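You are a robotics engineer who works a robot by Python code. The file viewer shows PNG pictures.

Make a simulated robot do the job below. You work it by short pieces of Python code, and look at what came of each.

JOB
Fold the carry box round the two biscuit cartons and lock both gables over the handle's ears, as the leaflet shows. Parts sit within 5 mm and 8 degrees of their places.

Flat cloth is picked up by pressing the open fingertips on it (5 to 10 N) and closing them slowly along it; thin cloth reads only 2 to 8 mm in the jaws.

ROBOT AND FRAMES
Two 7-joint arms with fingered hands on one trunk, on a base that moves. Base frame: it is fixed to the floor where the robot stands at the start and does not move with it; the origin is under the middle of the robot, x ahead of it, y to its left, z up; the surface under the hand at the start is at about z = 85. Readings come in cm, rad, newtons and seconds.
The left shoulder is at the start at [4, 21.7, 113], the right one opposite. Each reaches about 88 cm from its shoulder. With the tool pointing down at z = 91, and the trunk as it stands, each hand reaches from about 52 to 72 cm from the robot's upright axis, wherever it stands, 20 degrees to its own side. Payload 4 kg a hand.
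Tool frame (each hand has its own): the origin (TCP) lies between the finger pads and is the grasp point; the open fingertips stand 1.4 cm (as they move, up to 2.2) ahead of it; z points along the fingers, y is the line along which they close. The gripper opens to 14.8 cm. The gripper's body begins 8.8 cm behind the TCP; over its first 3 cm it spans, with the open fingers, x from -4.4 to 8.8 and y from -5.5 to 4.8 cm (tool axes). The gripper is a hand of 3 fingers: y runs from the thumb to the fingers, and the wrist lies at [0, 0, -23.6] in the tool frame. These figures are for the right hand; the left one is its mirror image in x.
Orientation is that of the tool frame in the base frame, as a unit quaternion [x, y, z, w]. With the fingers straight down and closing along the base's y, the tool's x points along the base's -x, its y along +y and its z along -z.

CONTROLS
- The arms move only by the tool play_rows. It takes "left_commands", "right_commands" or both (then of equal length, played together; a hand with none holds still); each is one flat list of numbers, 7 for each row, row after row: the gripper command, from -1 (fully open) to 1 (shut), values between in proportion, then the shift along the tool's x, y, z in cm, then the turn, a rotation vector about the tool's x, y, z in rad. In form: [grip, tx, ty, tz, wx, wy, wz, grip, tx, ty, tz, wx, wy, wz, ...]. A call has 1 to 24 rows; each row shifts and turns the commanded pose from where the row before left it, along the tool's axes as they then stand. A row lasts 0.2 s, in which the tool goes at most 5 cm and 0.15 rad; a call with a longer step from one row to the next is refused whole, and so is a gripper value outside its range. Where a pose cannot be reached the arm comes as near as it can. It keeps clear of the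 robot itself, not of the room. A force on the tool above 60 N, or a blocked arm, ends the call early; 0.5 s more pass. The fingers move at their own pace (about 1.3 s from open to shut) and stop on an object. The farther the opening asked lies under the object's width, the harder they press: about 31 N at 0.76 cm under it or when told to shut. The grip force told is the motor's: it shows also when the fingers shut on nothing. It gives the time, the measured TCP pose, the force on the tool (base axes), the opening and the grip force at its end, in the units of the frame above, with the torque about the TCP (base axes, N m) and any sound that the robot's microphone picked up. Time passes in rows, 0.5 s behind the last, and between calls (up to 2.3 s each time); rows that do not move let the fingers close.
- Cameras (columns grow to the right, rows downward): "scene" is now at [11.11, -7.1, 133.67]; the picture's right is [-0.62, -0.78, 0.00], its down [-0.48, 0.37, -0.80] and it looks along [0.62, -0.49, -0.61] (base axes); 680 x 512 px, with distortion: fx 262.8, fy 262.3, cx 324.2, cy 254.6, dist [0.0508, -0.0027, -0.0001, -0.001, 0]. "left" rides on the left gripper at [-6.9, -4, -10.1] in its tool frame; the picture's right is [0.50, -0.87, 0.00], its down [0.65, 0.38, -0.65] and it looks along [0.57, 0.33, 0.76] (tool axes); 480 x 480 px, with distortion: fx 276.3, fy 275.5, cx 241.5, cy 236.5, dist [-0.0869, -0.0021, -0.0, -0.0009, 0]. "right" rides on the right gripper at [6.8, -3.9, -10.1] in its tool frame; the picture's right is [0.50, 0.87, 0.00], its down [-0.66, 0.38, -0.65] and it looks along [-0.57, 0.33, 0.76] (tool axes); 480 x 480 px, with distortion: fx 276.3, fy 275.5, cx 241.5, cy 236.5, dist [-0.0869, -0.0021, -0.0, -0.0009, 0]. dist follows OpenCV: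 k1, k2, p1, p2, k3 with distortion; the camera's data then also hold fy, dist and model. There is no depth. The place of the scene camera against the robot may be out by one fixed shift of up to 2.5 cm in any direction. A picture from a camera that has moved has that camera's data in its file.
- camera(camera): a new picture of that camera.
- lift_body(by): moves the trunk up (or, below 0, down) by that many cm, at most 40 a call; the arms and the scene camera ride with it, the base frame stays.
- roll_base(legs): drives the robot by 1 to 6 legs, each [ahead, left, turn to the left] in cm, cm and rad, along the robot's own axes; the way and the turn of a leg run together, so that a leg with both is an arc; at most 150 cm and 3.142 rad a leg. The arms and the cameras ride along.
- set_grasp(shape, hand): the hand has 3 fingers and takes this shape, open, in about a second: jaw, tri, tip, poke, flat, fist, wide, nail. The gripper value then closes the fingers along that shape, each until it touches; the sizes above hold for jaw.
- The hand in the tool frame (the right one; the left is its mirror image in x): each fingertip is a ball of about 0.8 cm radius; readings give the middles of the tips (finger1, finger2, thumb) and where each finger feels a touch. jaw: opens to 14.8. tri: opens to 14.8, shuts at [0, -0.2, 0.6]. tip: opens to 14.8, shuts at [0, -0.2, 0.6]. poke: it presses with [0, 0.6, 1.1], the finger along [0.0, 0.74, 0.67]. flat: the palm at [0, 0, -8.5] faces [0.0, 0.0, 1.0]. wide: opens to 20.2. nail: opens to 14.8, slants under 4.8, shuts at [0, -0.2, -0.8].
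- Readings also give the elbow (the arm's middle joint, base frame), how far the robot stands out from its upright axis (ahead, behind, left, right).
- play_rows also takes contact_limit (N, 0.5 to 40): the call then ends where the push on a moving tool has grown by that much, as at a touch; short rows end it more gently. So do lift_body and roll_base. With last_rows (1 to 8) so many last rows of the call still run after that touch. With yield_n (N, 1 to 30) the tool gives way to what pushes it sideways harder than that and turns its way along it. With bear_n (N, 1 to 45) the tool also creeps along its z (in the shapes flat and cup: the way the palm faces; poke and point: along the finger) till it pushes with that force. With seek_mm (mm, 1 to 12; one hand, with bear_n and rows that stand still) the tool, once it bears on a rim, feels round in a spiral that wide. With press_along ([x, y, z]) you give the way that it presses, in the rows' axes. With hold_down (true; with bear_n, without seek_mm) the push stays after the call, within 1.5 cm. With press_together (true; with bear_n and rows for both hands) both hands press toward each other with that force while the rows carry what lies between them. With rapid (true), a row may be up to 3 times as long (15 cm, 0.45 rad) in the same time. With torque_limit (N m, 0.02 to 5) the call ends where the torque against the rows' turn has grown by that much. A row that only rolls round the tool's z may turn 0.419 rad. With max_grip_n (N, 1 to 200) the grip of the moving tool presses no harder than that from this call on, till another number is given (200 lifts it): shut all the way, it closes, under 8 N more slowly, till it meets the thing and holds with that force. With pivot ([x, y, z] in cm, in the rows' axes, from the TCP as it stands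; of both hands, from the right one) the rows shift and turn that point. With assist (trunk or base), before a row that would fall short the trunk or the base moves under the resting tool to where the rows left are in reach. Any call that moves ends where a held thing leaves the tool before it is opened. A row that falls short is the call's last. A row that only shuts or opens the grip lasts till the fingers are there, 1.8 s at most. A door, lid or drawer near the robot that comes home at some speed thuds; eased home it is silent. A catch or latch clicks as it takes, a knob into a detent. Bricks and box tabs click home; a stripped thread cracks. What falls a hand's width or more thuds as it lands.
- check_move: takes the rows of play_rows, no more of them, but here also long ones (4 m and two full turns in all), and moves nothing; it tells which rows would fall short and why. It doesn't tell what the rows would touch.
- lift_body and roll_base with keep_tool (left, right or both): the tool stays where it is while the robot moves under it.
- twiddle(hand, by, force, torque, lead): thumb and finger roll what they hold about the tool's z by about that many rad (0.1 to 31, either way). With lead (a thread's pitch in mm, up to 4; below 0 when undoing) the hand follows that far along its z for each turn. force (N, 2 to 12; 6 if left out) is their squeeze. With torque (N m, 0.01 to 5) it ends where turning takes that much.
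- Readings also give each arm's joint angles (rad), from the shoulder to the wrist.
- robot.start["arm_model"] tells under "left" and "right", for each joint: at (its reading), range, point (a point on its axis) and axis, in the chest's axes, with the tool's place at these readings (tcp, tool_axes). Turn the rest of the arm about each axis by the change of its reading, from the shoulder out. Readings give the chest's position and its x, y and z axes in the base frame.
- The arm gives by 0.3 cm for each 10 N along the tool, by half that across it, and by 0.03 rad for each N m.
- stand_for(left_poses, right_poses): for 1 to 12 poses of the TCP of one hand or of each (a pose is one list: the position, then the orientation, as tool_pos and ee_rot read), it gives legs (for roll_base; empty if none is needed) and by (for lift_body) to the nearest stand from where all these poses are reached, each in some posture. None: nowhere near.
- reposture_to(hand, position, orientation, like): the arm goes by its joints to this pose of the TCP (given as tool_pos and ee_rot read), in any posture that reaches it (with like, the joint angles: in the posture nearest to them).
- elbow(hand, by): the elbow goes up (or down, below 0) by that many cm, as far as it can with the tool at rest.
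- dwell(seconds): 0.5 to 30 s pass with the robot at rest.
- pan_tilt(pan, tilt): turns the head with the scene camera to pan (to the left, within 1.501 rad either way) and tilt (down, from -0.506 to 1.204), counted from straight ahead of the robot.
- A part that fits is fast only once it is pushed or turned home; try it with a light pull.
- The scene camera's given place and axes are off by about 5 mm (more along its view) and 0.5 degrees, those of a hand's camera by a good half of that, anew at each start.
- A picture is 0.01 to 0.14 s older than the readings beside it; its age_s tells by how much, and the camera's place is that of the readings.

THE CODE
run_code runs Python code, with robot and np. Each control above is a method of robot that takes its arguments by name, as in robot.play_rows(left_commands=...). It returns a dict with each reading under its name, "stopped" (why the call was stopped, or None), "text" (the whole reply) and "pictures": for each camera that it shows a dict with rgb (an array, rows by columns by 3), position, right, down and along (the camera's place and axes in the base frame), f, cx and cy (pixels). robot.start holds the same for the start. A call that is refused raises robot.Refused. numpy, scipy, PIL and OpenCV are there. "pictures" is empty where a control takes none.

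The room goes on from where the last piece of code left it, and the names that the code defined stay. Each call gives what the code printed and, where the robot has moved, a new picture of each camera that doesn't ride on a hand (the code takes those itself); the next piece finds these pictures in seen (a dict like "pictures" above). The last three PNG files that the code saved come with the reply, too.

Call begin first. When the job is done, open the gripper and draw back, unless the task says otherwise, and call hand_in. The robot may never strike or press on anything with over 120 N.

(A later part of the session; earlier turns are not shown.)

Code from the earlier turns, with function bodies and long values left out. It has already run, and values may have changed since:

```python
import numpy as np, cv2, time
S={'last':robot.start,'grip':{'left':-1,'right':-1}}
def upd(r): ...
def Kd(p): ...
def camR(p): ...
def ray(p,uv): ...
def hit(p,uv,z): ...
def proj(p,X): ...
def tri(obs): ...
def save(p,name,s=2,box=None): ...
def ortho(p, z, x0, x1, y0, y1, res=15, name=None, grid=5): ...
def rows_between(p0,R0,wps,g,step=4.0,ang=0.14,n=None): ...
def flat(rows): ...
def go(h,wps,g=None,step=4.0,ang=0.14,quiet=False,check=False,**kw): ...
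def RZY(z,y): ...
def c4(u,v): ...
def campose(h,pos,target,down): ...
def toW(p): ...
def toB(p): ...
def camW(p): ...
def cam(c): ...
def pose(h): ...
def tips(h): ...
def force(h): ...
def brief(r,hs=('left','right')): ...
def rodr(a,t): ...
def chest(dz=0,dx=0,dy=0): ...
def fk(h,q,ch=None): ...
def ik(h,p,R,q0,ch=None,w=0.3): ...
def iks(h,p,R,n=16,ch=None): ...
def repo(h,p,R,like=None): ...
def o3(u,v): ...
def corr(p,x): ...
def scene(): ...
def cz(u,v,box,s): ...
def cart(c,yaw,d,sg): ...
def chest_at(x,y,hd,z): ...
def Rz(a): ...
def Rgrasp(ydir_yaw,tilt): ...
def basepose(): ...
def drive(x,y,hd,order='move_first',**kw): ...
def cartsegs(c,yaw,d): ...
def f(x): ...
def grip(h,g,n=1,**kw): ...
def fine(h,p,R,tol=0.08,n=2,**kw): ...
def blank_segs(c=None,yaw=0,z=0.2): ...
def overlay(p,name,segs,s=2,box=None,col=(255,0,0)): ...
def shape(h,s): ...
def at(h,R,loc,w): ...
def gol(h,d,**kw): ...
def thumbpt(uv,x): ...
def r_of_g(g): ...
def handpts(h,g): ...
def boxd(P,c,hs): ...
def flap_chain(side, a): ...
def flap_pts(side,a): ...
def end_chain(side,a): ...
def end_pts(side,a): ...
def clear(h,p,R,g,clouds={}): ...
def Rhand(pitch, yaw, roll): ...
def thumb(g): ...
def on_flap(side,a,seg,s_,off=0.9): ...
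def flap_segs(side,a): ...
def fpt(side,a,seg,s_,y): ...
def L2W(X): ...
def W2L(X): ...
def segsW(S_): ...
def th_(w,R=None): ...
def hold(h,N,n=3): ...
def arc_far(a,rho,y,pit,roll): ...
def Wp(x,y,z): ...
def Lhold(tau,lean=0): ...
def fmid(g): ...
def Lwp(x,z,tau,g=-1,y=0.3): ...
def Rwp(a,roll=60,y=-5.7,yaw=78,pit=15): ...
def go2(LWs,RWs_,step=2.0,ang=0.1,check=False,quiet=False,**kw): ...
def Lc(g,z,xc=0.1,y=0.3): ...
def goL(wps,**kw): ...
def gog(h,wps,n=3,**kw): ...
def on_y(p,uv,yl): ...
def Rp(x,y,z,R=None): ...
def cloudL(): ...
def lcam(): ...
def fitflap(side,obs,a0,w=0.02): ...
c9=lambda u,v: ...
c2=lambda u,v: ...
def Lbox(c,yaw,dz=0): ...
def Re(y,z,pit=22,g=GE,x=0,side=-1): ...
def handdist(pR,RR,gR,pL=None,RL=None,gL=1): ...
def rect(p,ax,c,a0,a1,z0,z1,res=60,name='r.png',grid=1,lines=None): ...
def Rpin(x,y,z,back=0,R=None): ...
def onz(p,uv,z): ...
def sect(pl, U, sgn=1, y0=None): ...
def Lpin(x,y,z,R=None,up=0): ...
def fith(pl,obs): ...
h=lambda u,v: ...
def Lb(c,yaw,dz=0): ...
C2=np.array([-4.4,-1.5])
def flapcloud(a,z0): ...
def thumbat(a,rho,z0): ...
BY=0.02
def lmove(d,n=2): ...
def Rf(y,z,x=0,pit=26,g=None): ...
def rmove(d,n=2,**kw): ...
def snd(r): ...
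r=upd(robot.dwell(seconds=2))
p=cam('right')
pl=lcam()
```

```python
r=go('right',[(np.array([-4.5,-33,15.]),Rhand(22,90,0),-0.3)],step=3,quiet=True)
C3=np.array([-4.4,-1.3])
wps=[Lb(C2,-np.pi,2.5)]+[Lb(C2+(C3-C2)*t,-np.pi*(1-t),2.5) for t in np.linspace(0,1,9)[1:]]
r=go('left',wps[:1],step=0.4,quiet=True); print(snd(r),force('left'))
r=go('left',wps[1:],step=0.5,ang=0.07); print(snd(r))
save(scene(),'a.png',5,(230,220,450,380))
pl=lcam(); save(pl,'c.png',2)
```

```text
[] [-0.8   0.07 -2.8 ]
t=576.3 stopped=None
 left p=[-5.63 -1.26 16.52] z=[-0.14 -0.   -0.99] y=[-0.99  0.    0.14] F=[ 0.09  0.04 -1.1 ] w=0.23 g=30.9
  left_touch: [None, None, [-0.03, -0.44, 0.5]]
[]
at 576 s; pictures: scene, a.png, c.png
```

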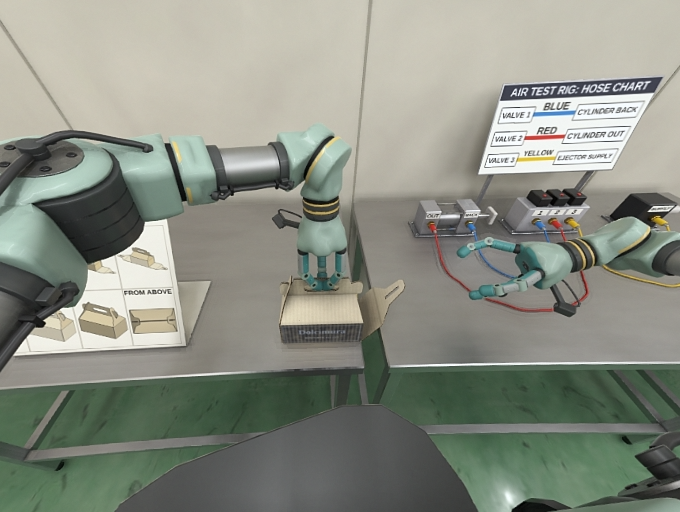

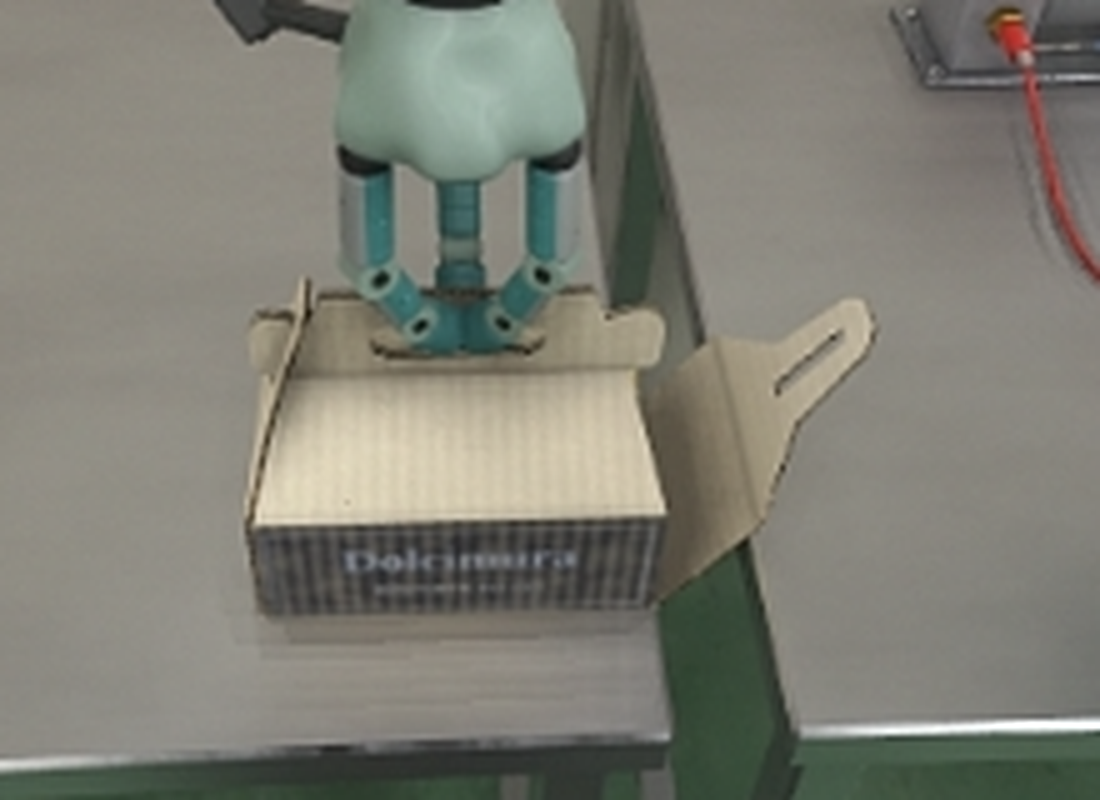

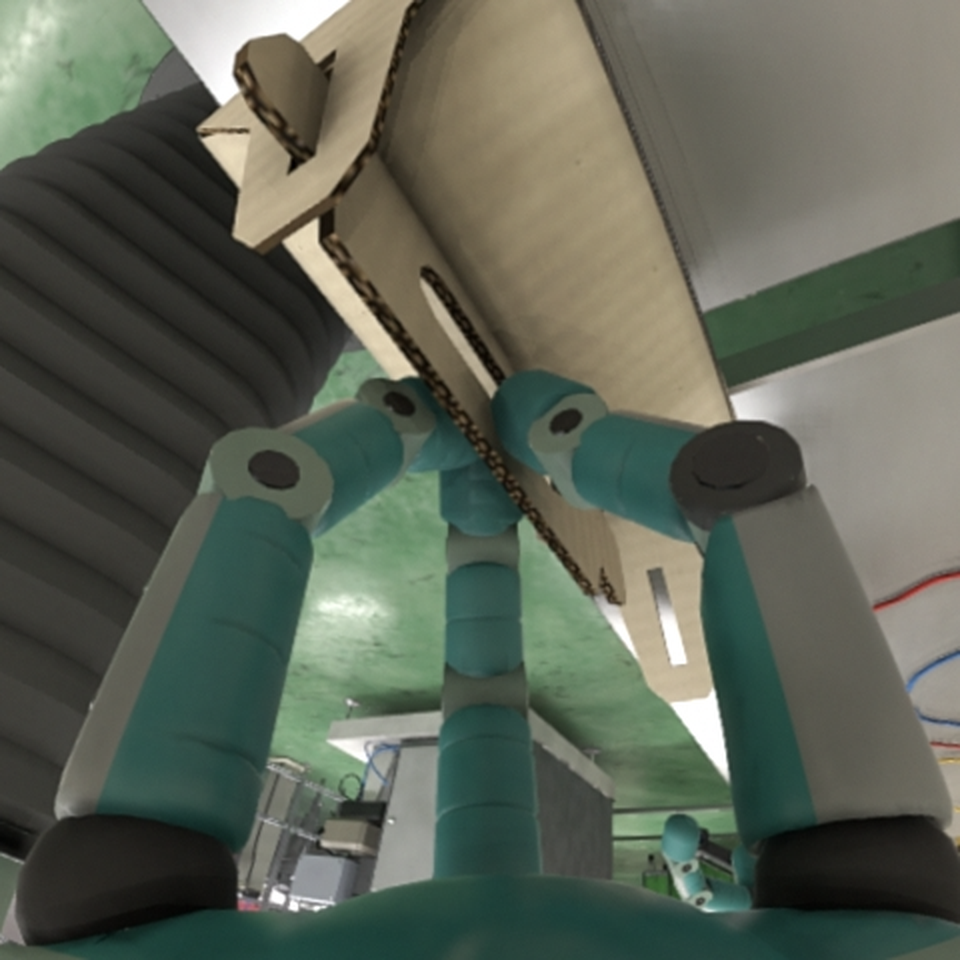

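```python
r=go('left',[Lb(C3,0,0.8)],step=0.5,quiet=True)
r=go('left',[Lb(C3,0,0.05)],step=0.2,quiet=True); r=upd(robot.dwell(seconds=0.5)); brief(r,('left',))
BC=np.array([-4.85,-1.4]); BY=0.0
r=go('right',[(np.array([-7,-26,23.]),Rhand(40,90,-50),-0.6),(Wp(-3.9,-15,23.0),Rhand(62,90,-90),-0.8)],step=3)
p=cam('right'); print(W2L(p['position'])); save(p,'b.png',2)
p0=camW(robot.start['pictures']['scene']); 
ortho(p0,0.2,-25,25,-32,35,14,'a.png',grid=5)
```

```text
t=579.2 stopped=None
 left p=[-5.45 -1.26 14.15] z=[-0.14 -0.01 -0.99] y=[-0.99  0.01  0.14] F=[-1.88  0.02  2.8 ] w=0.21 g=31.3
  left_mean force: [-1.54, 0.17, 2.25]
  left_touch: [None, None, [0.01, -0.47, 0.46]]
  right_mean force: [-0.12, 0.14, 0.19]
t=582.5 stopped=None
 right p=[ -8.91 -16.57  23.26] z=[ 0.    0.47 -0.88] y=[-1.   -0.01 -0.  ] F=[ 0.36  0.17 -0.7 ] w=13.34 g=0.0
  left_touch: [None, None, [-0.02, -0.43, 0.51]]
[ -0.06 -26.05  29.  ]
at 583 s; pictures: scene, b.png, a.png
```

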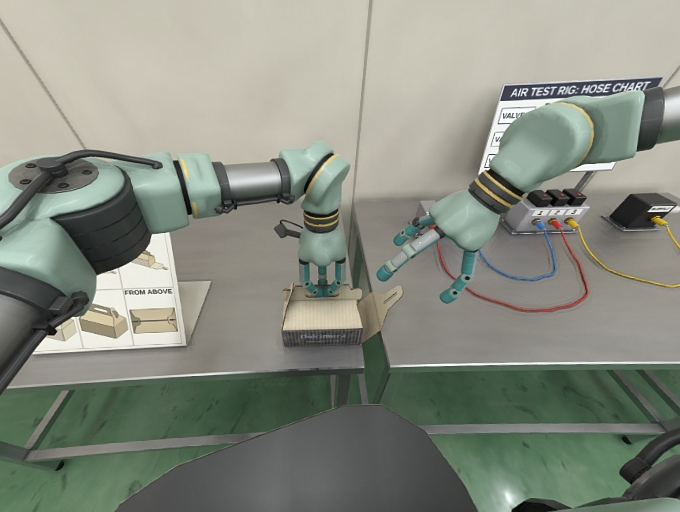

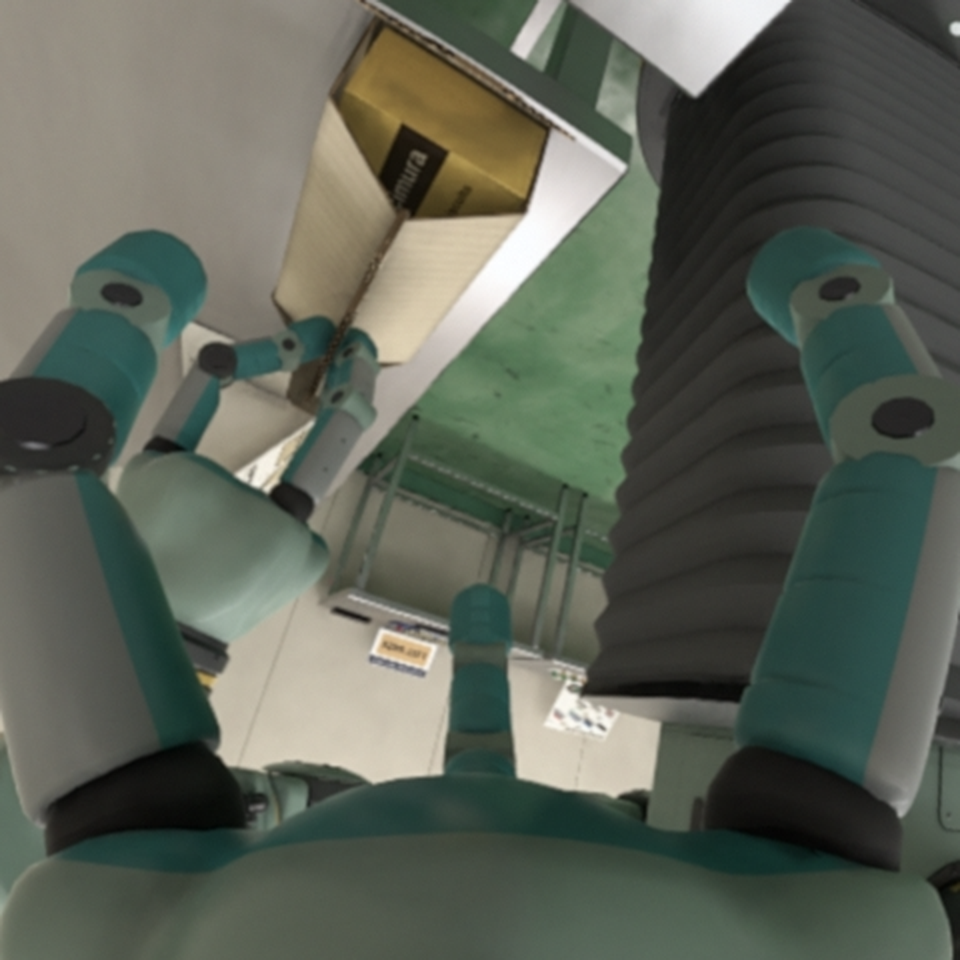

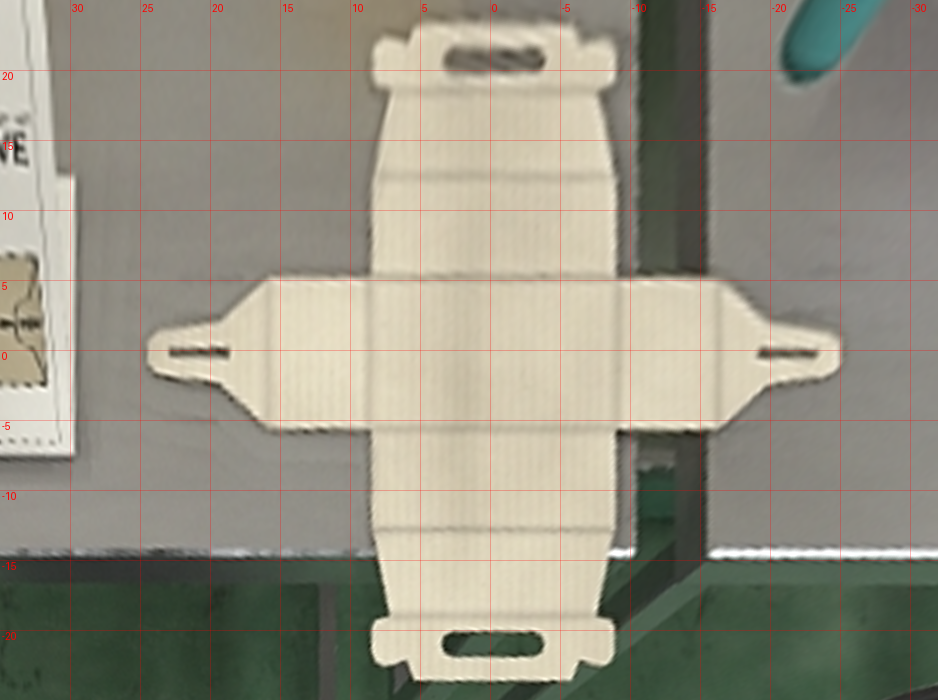

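```python
save(p,'b.png',7,(150,0,300,130))
im=rect(p,'y',-8.0,-7,7,-1,14,65,'a.png')
for uv,z in [((343,92),5.73),((524,200),5.73),((331,97),7.0),((526,212),7.0),((385,25),0.17),((403,210),10.1)]: print(uv,onz(p,np.array(uv)/2-0.25,z))
```

```text
(343, 92) [ 4.24 -7.71  5.73]
(524, 200) [-5.4  -7.75  5.73]
(331, 97) [ 4.43 -8.17  7.  ]
(526, 212) [-5.53 -8.23  7.  ]
(385, 25) [ 4.3  -8.13  0.17]
(403, 210) [-0.37 -7.41 10.1 ]
at 583 s; pictures: b.png, a.png
```

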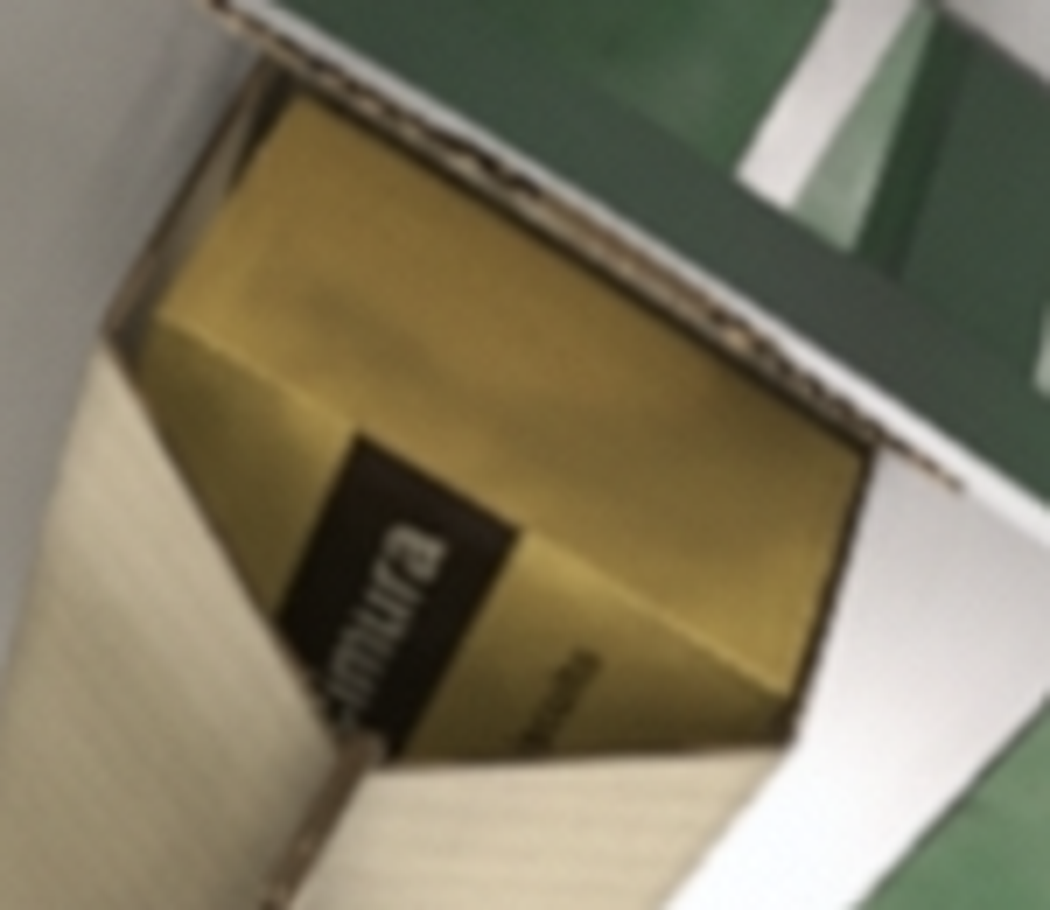

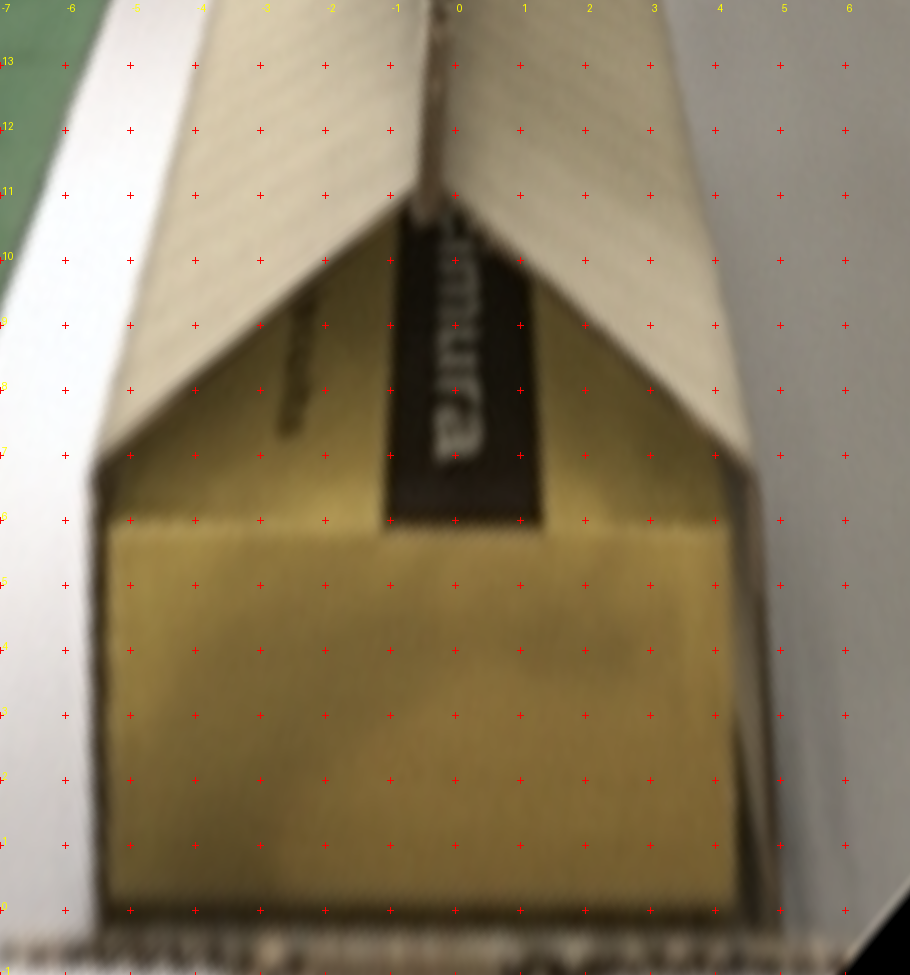

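```python
BC=np.array([-5.1,-1.2]); BY=0.0
r=lmove([-0.12,0,0.05]); print(r['left_mean force'])
r=go('right',[(np.array([-7,-28,22.]),Rhand(40,90,-50),0),Rf(-25,14),Rf(-23,9.5)],step=2.5,quiet=True)
r=go('right',[Rf(-18,7.6)],step=1.2,contact_limit=3,quiet=True); print(r['stopped'])
p=cam('right'); save(p,'a.png',2)
print([W2L(t) for t in tips('right')])
r=go('right',[Rf(-15.67,8.78),Rf(-14.1,9.85),Rf(-12.41,10.69),Rf(-10.9,11.15),Rf(-9.9,11.3)],step=0.6,contact_limit=3,quiet=True); print(r['stopped'],snd(r))
r=upd(robot.dwell(seconds=0.5)); brief(r); print([W2L(t) for t in tips('right')])
p=cam('right'); rect(p,'y',-8.9,-6,6,5,16,80,'b.png')
save(scene(),'c.png',6,(260,250,440,370))
```

```text
[1.12, -1.28, 3.3]
None
[array([ -1.53, -18.11,   7.56]), array([  1.67, -18.22,   7.68]), array([  0.04, -19.36,   5.24])]
None []
t=595.4 stopped=None
 left p=[-5.5  -1.37 14.21] z=[-0.13 -0.01 -0.99] y=[-0.99  0.    0.13] F=[-0.12  0.27  3.1 ] w=0.21 g=31.1
 right p=[ -5.11 -11.97  10.88] z=[ 0.    0.9  -0.44] y=[-0.    0.44  0.9 ] F=[-0.15 -0.4  -0.4 ] w=2.14 g=0.1
  left_mean force: [0.75, 0.19, 3.5]
  left_touch: [None, None, [0.0, -0.38, 0.49]]
  right_mean force: [-0.21, 0.08, -0.28]
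[array([-1.59, -9.78, 11.35]), array([ 1.61, -9.89, 11.46]), array([ -0.02, -11.05,   9.03])]
at 595 s; pictures: scene, a.png, b.png, c.png
```

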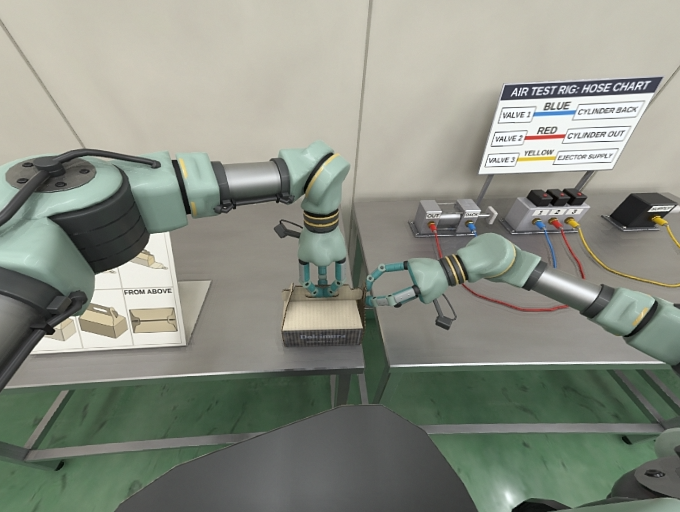

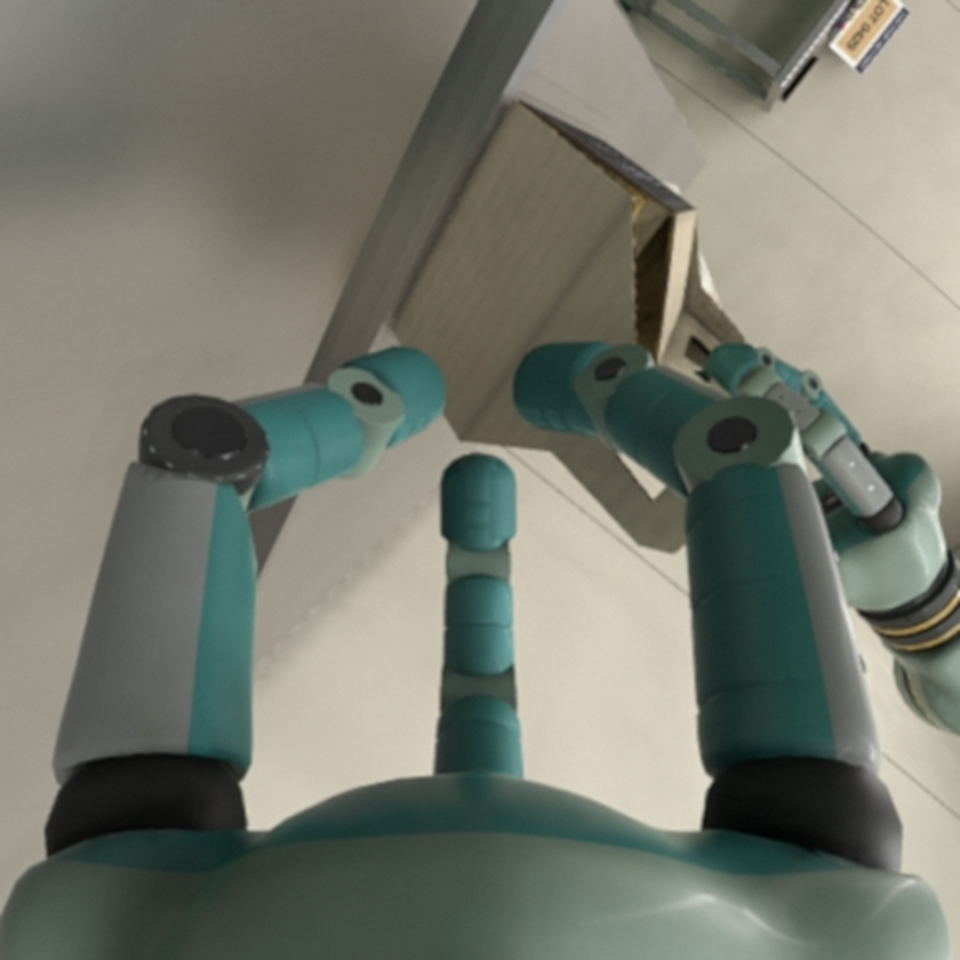

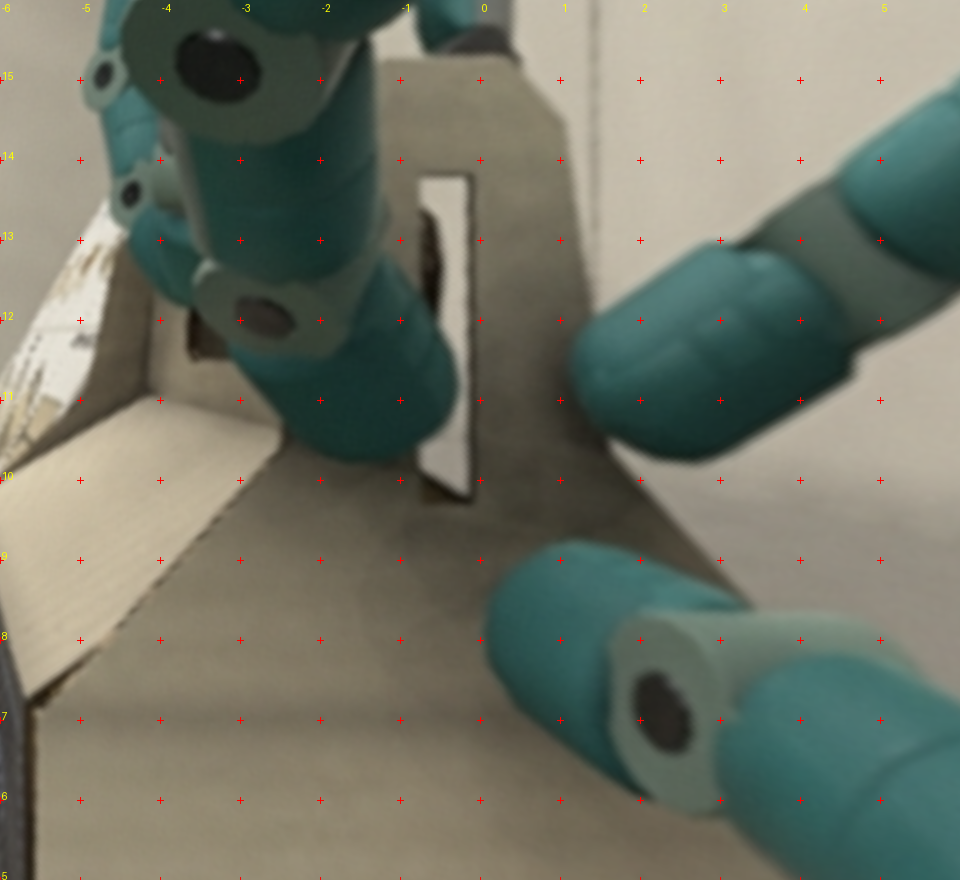

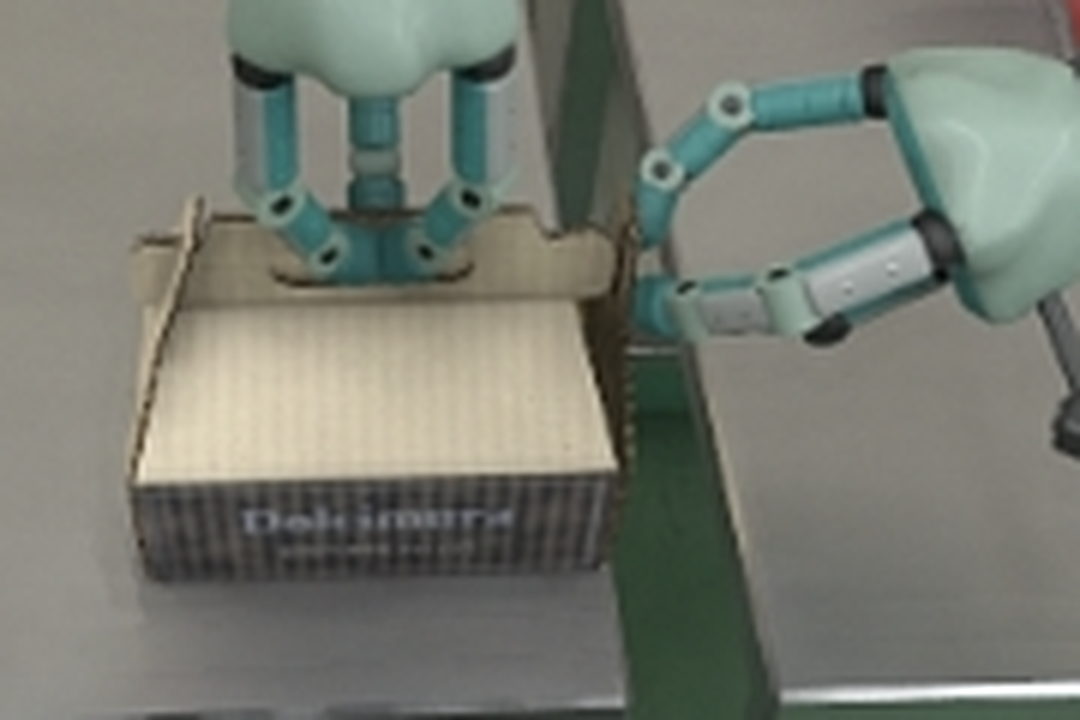

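```python
r=rmove([-0.4,0,0],3); print([W2L(t) for t in tips('right')])
r=rmove([0,0.85,0.05],5,contact_limit=2.5); print(r['stopped'],snd(r))
r=upd(robot.dwell(seconds=0.5)); brief(r); print([W2L(t) for t in tips('right')])
p=cam('right'); save(p,'b.png',5,(180,130,380,310))
save(scene(),'c.png',6,(260,250,440,370))
```

```text
[array([-2.03, -9.74, 11.26]), array([ 1.17, -9.85, 11.37]), array([ -0.46, -11.01,   8.94])]
None []
t=598.8 stopped=None
 left p=[-5.5  -1.37 14.21] z=[-0.13 -0.01 -0.99] y=[-0.99  0.    0.13] F=[0.79 0.69 3.2 ] w=0.21 g=30.8
 right p=[ -5.5  -11.18  11.01] z=[-0.    0.9  -0.44] y=[-0.    0.44  0.9 ] F=[ 0.18 -1.13 -0.6 ] w=2.11 g=0.0
  left_mean force: [0.48, 0.45, 3.41]
  left_touch: [None, None, [-0.08, -0.41, 0.52]]
  right_mean force: [0.32, -0.41, -0.13]
  right_touch: [None, [-1.2, 1.28, 1.57], None]
[array([-1.99, -8.99, 11.48]), array([ 1.21, -9.1 , 11.59]), array([ -0.41, -10.26,   9.16])]
at 599 s; pictures: scene, b.png, c.png
```

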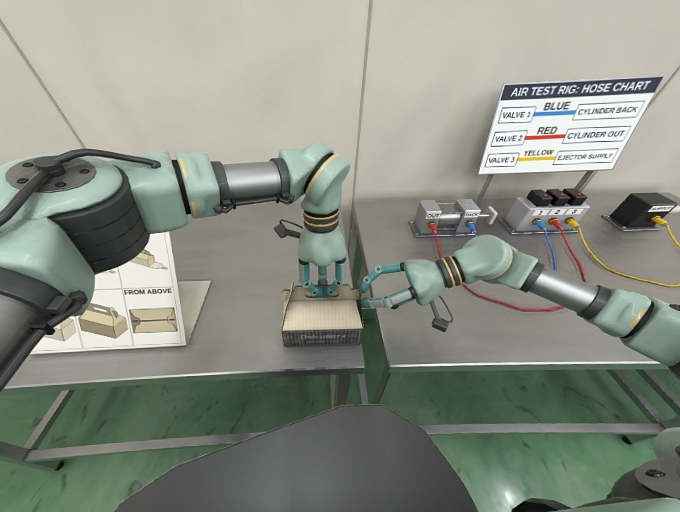

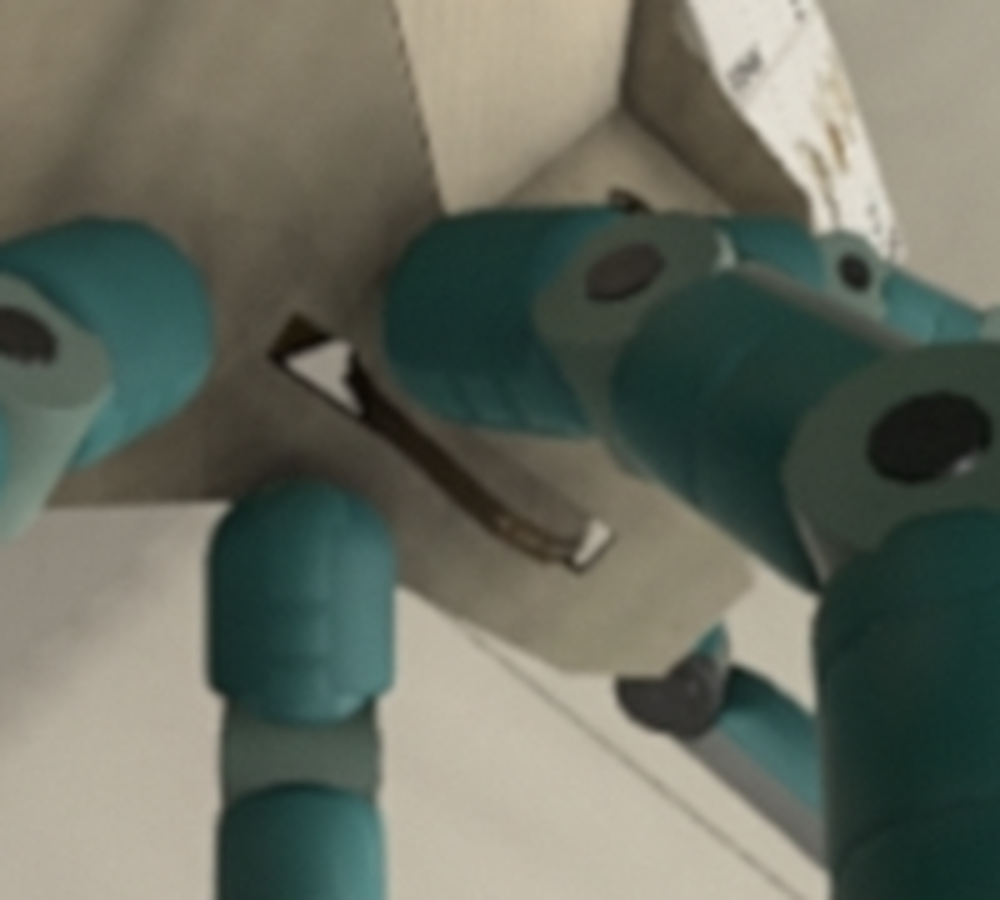

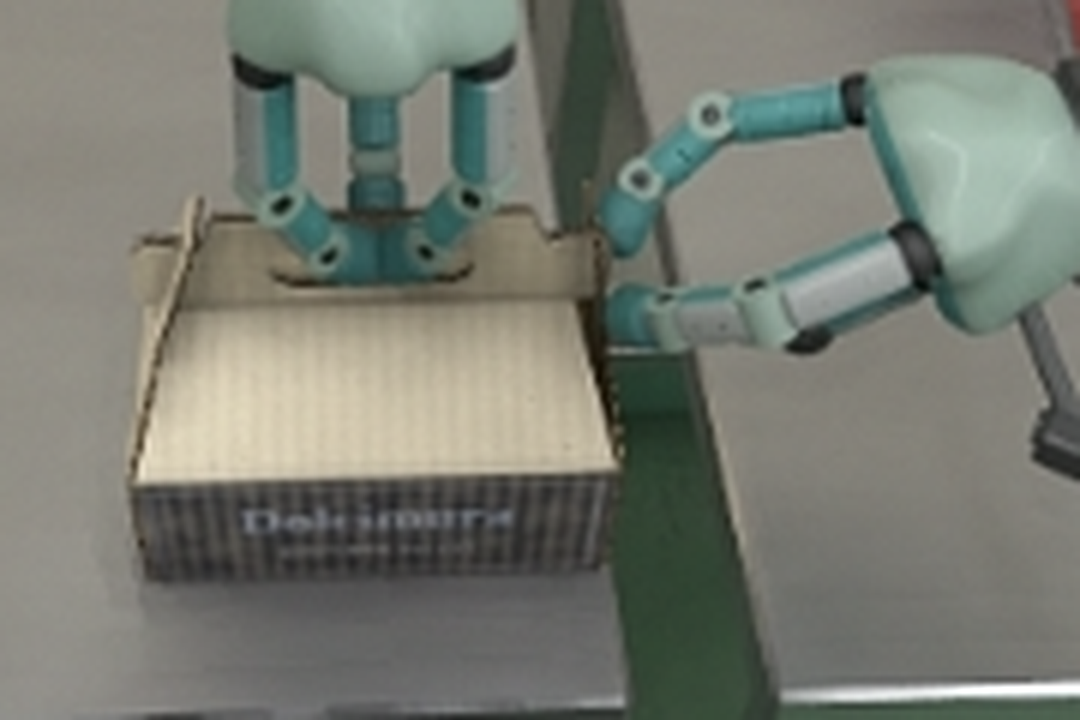

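```python
for d in([0,0.4,-0.1],[0,0.35,-0.05],[0,0.25,-0.05],[0,0.2,-0.05],[0,0.15,0]):
    r=rmove(d,3,contact_limit=4); print(r['stopped'],snd(r),W2L(tips('right')[0]),force('right'),force('left'),r.get('right_touch'))
    if r['stopped'] or force('right')[1]<-3.5: break
r=upd(robot.dwell(seconds=0.5)); brief(r); print(snd(r))
p=cam('right'); save(p,'b.png',5,(180,130,380,310))
save(scene(),'c.png',6,(260,250,440,370))
```

```text
None [] [-1.94 -8.35 11.22] [-1.43 -1.2   0.1 ] [-0.12  0.5   3.7 ] [[1.18, 1.24, 1.54], [-1.25, 1.27, 1.47], None]
None ['heard: click, click, click'] [-2.02 -8.23 11.3 ] [-0.08 -2.23  0.7 ] [-0.24  0.77  3.4 ] [None, [-1.19, 1.17, 1.47], None]
None [] [-1.97 -7.89 11.24] [ 0.6  -4.45  1.6 ] [0.51 1.77 4.7 ] [[1.21, 1.2, 1.46], [-1.17, 1.15, 1.45], None]
t=603.8 stopped=None
 left p=[-5.51 -1.33 14.2 ] z=[-0.13 -0.01 -0.99] y=[-0.99  0.    0.13] F=[-1.19  1.88  3.9 ] w=0.21 g=31.5
 right p=[ -5.51 -10.07  10.76] z=[ 0.    0.9  -0.44] y=[0.   0.44 0.9 ] F=[ 0.98 -5.27  1.4 ] w=2.13 g=0.0
  left_mean force: [0.54, 1.72, 3.44]
  left_touch: [None, None, [-0.03, -0.49, 0.42]]
  right_mean force: [-1.59, -4.61, 1.74]
  right_touch: [[1.27, 1.31, 1.54], [-1.2, 1.16, 1.45], None]
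[]
at 604 s; pictures: scene, b.png, c.png
```

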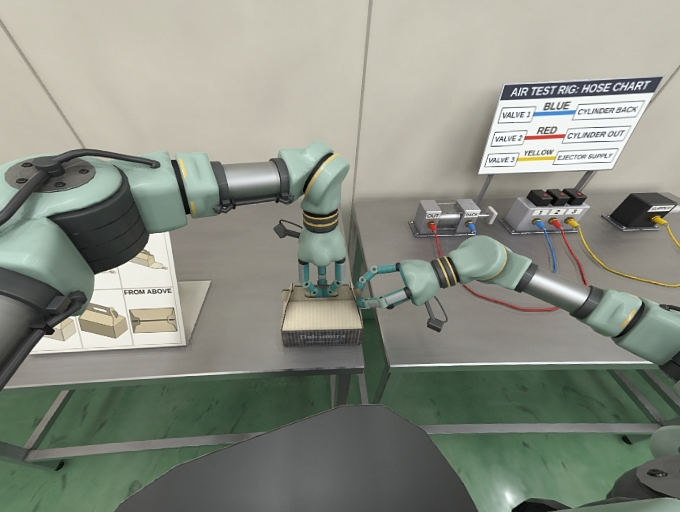

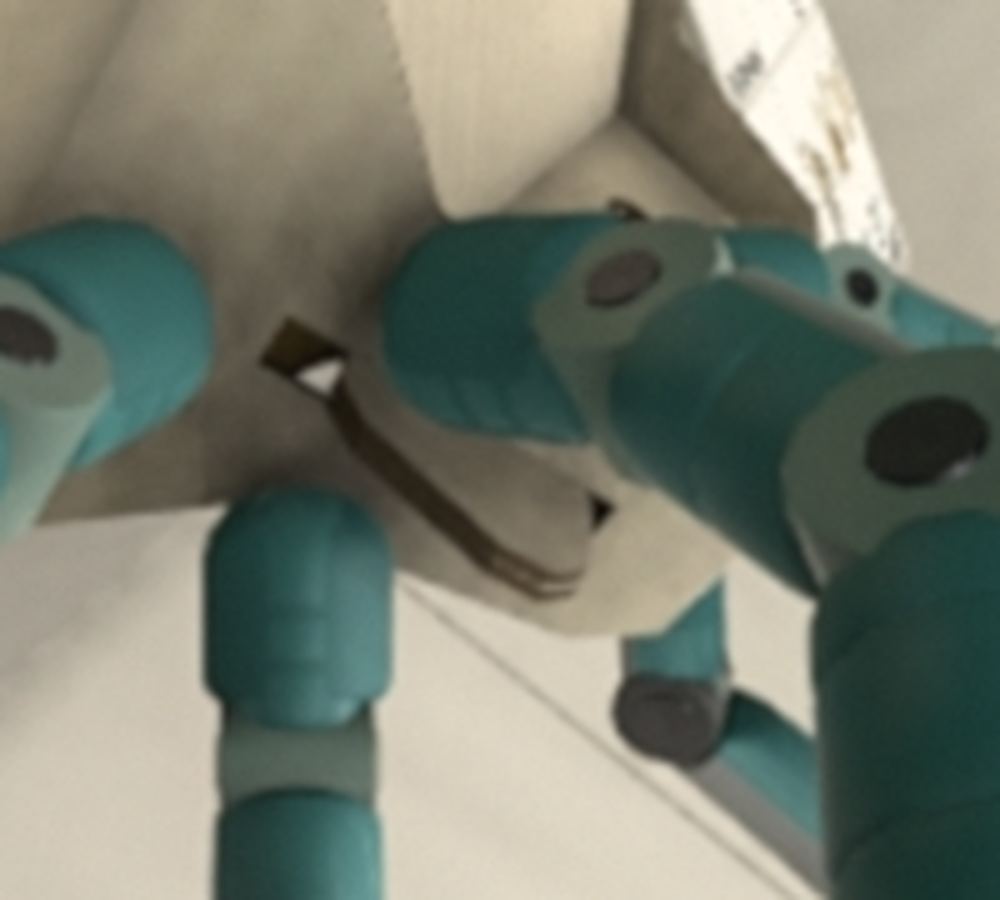

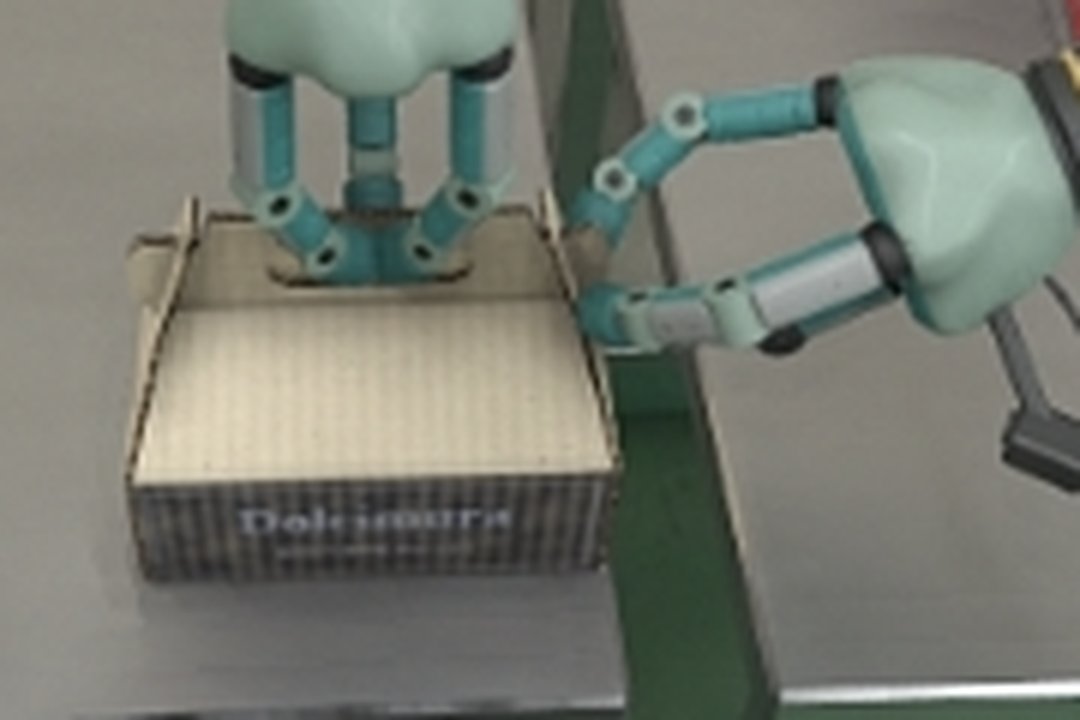

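```python
r=rmove([0,-1.0,0.2],4); print(snd(r),force('right'))
r=go('right',[Rf(-13,12.5,x=-0.4),Rf(-20,13,x=-0.4)],step=1.2,quiet=True); print(snd(r))
r=go('right',[(np.array([-2.0,-22,12.]),Rhand(15,88,-35),-0.6)],step=2,quiet=True)
pL,RL=pose('left')
r=go('left',[(pL+[0,0,1.5],RL)],step=0.4,quiet=True); print(snd(r),force('left'))
tgt=pL+[4.2,1.3,0]
r=go('left',[(tgt+[0,0,1.5],RL)],step=0.6,quiet=True)
r=go('left',[(tgt+[0,0,0.05],RL)],step=0.2,contact_limit=3.5,quiet=True); print(r['stopped'],snd(r))
r=upd(robot.dwell(seconds=0.7)); brief(r)
p=cam('right'); save(p,'b.png',2)
save(scene(),'c.png',6,(240,230,420,360))
```

```text
[] [-0.41 -0.3  -0.1 ]
[]
[] [ 0.35 -0.28 -3.1 ]
None []
t=615.6 stopped=None
 left p=[-1.44 -0.25 14.11] z=[-0.14 -0.01 -0.99] y=[-0.99  0.    0.14] F=[-0.95 -0.32 -0.4 ] w=0.23 g=31.3
 right p=[ -1.68 -21.89  11.64] z=[ 0.03  0.96 -0.26] y=[-0.56  0.23  0.79] F=[-0.04  0.09  0.3 ] w=11.77 g=0.0
  left_mean force: [-0.51, 0.41, -0.11]
  left_touch: [None, None, [0.04, -0.31, 0.51]]
  right_mean force: [-0.28, 0.59, -0.3]
at 616 s; pictures: scene, b.png, c.png
```

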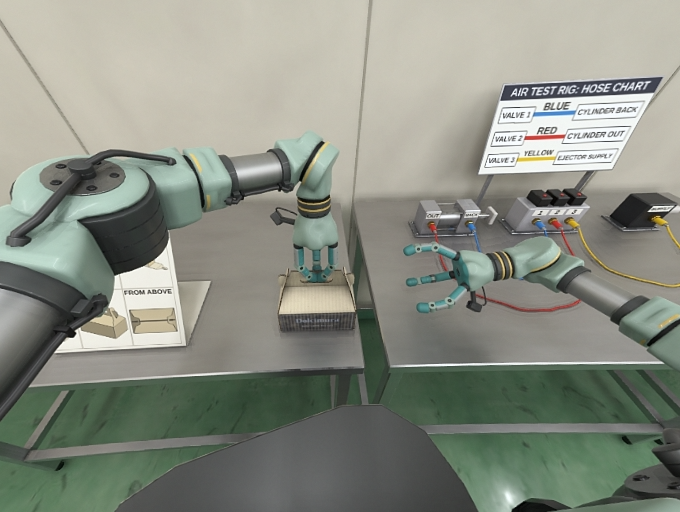

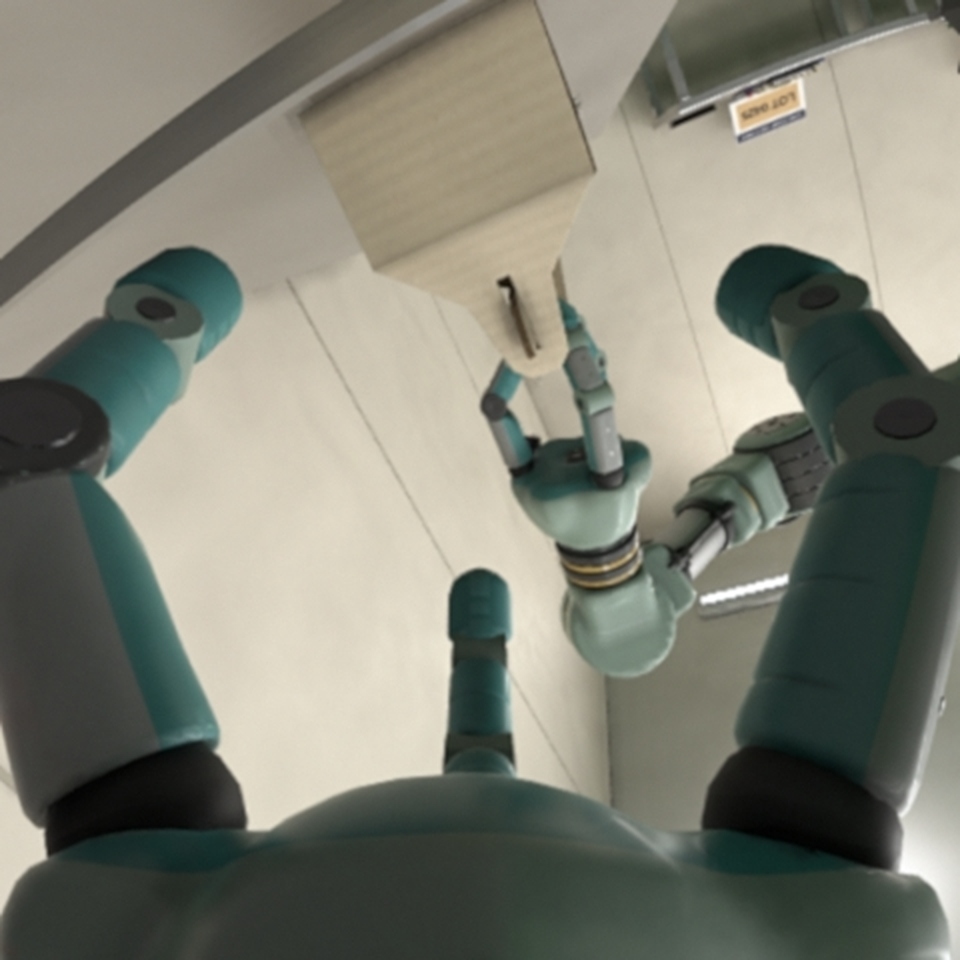

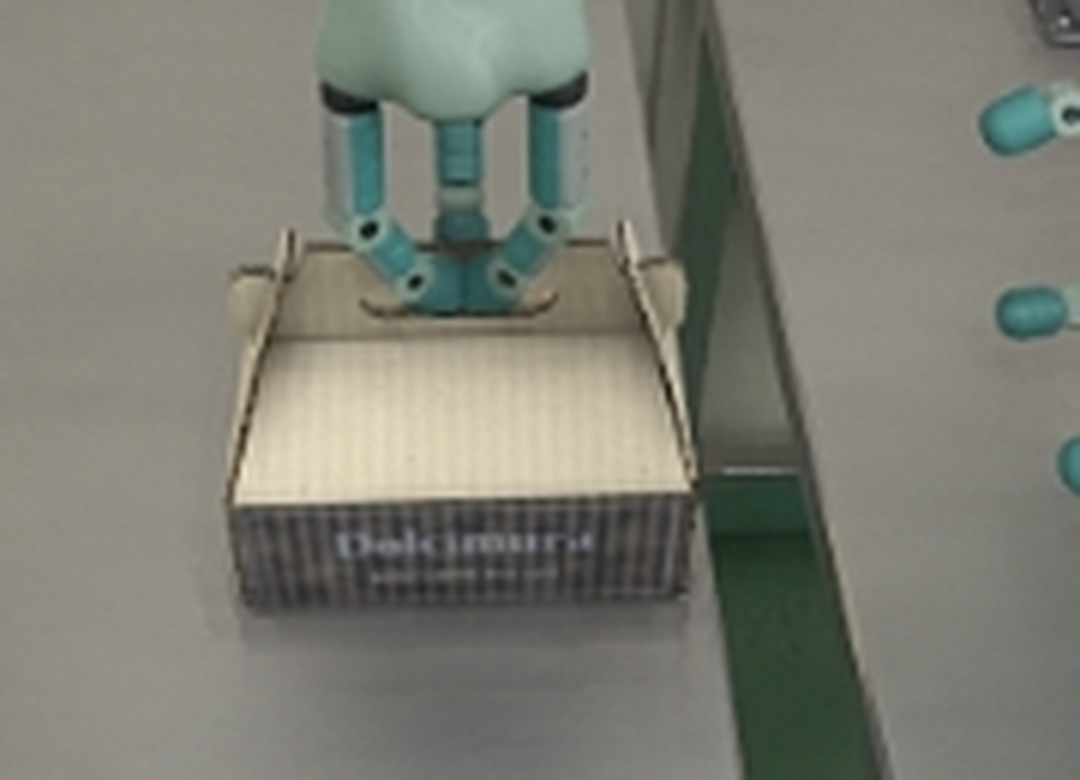

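```python
r=grip('left',0.85,n=2); print(snd(r)); r=grip('left',0.65,n=2); print(snd(r),r.get('left_touch'),force('left'))
pL,RL=pose('left')
r=go('left',[(pL+[-0.1,0,7],RL)],step=1.0,contact_limit=3,quiet=True); print(r['stopped'],snd(r))
r=go('left',[(pL+[-3,2,13],Lhold(0),-1)],step=2,quiet=True)
r=upd(robot.dwell(seconds=5)); brief(r); print(snd(r))
BC=np.array([-1.0,-0.1])
p=cam('right'); rect(p,'y',-8.6,-7,7,-1,16,55,'b.png')
save(scene(),'a.png',6,(240,230,420,360))
pl=lcam(); save(pl,'c.png',2)
```

```text
[]
[] None [ 0.75 -0.21 -0.4 ]
None []
t=627.3 stopped=None
 left p=[-4.45  1.99 27.01] z=[ 0.01 -0.   -1.  ] y=[-1.   -0.   -0.01] F=[ 0.56  0.7  -0.4 ] w=14.71 g=0.1
 right p=[ -1.68 -21.89  11.64] z=[ 0.03  0.96 -0.26] y=[-0.57  0.23  0.79] F=[ 0.12 -0.5   0.1 ] w=11.77 g=0.0
  left_mean force: [-0.07, 0.1, 0.03]
  right_mean force: [-0.1, 0.09, 0.04]
[]
at 627 s; pictures: scene, b.png, a.png, c.png
```

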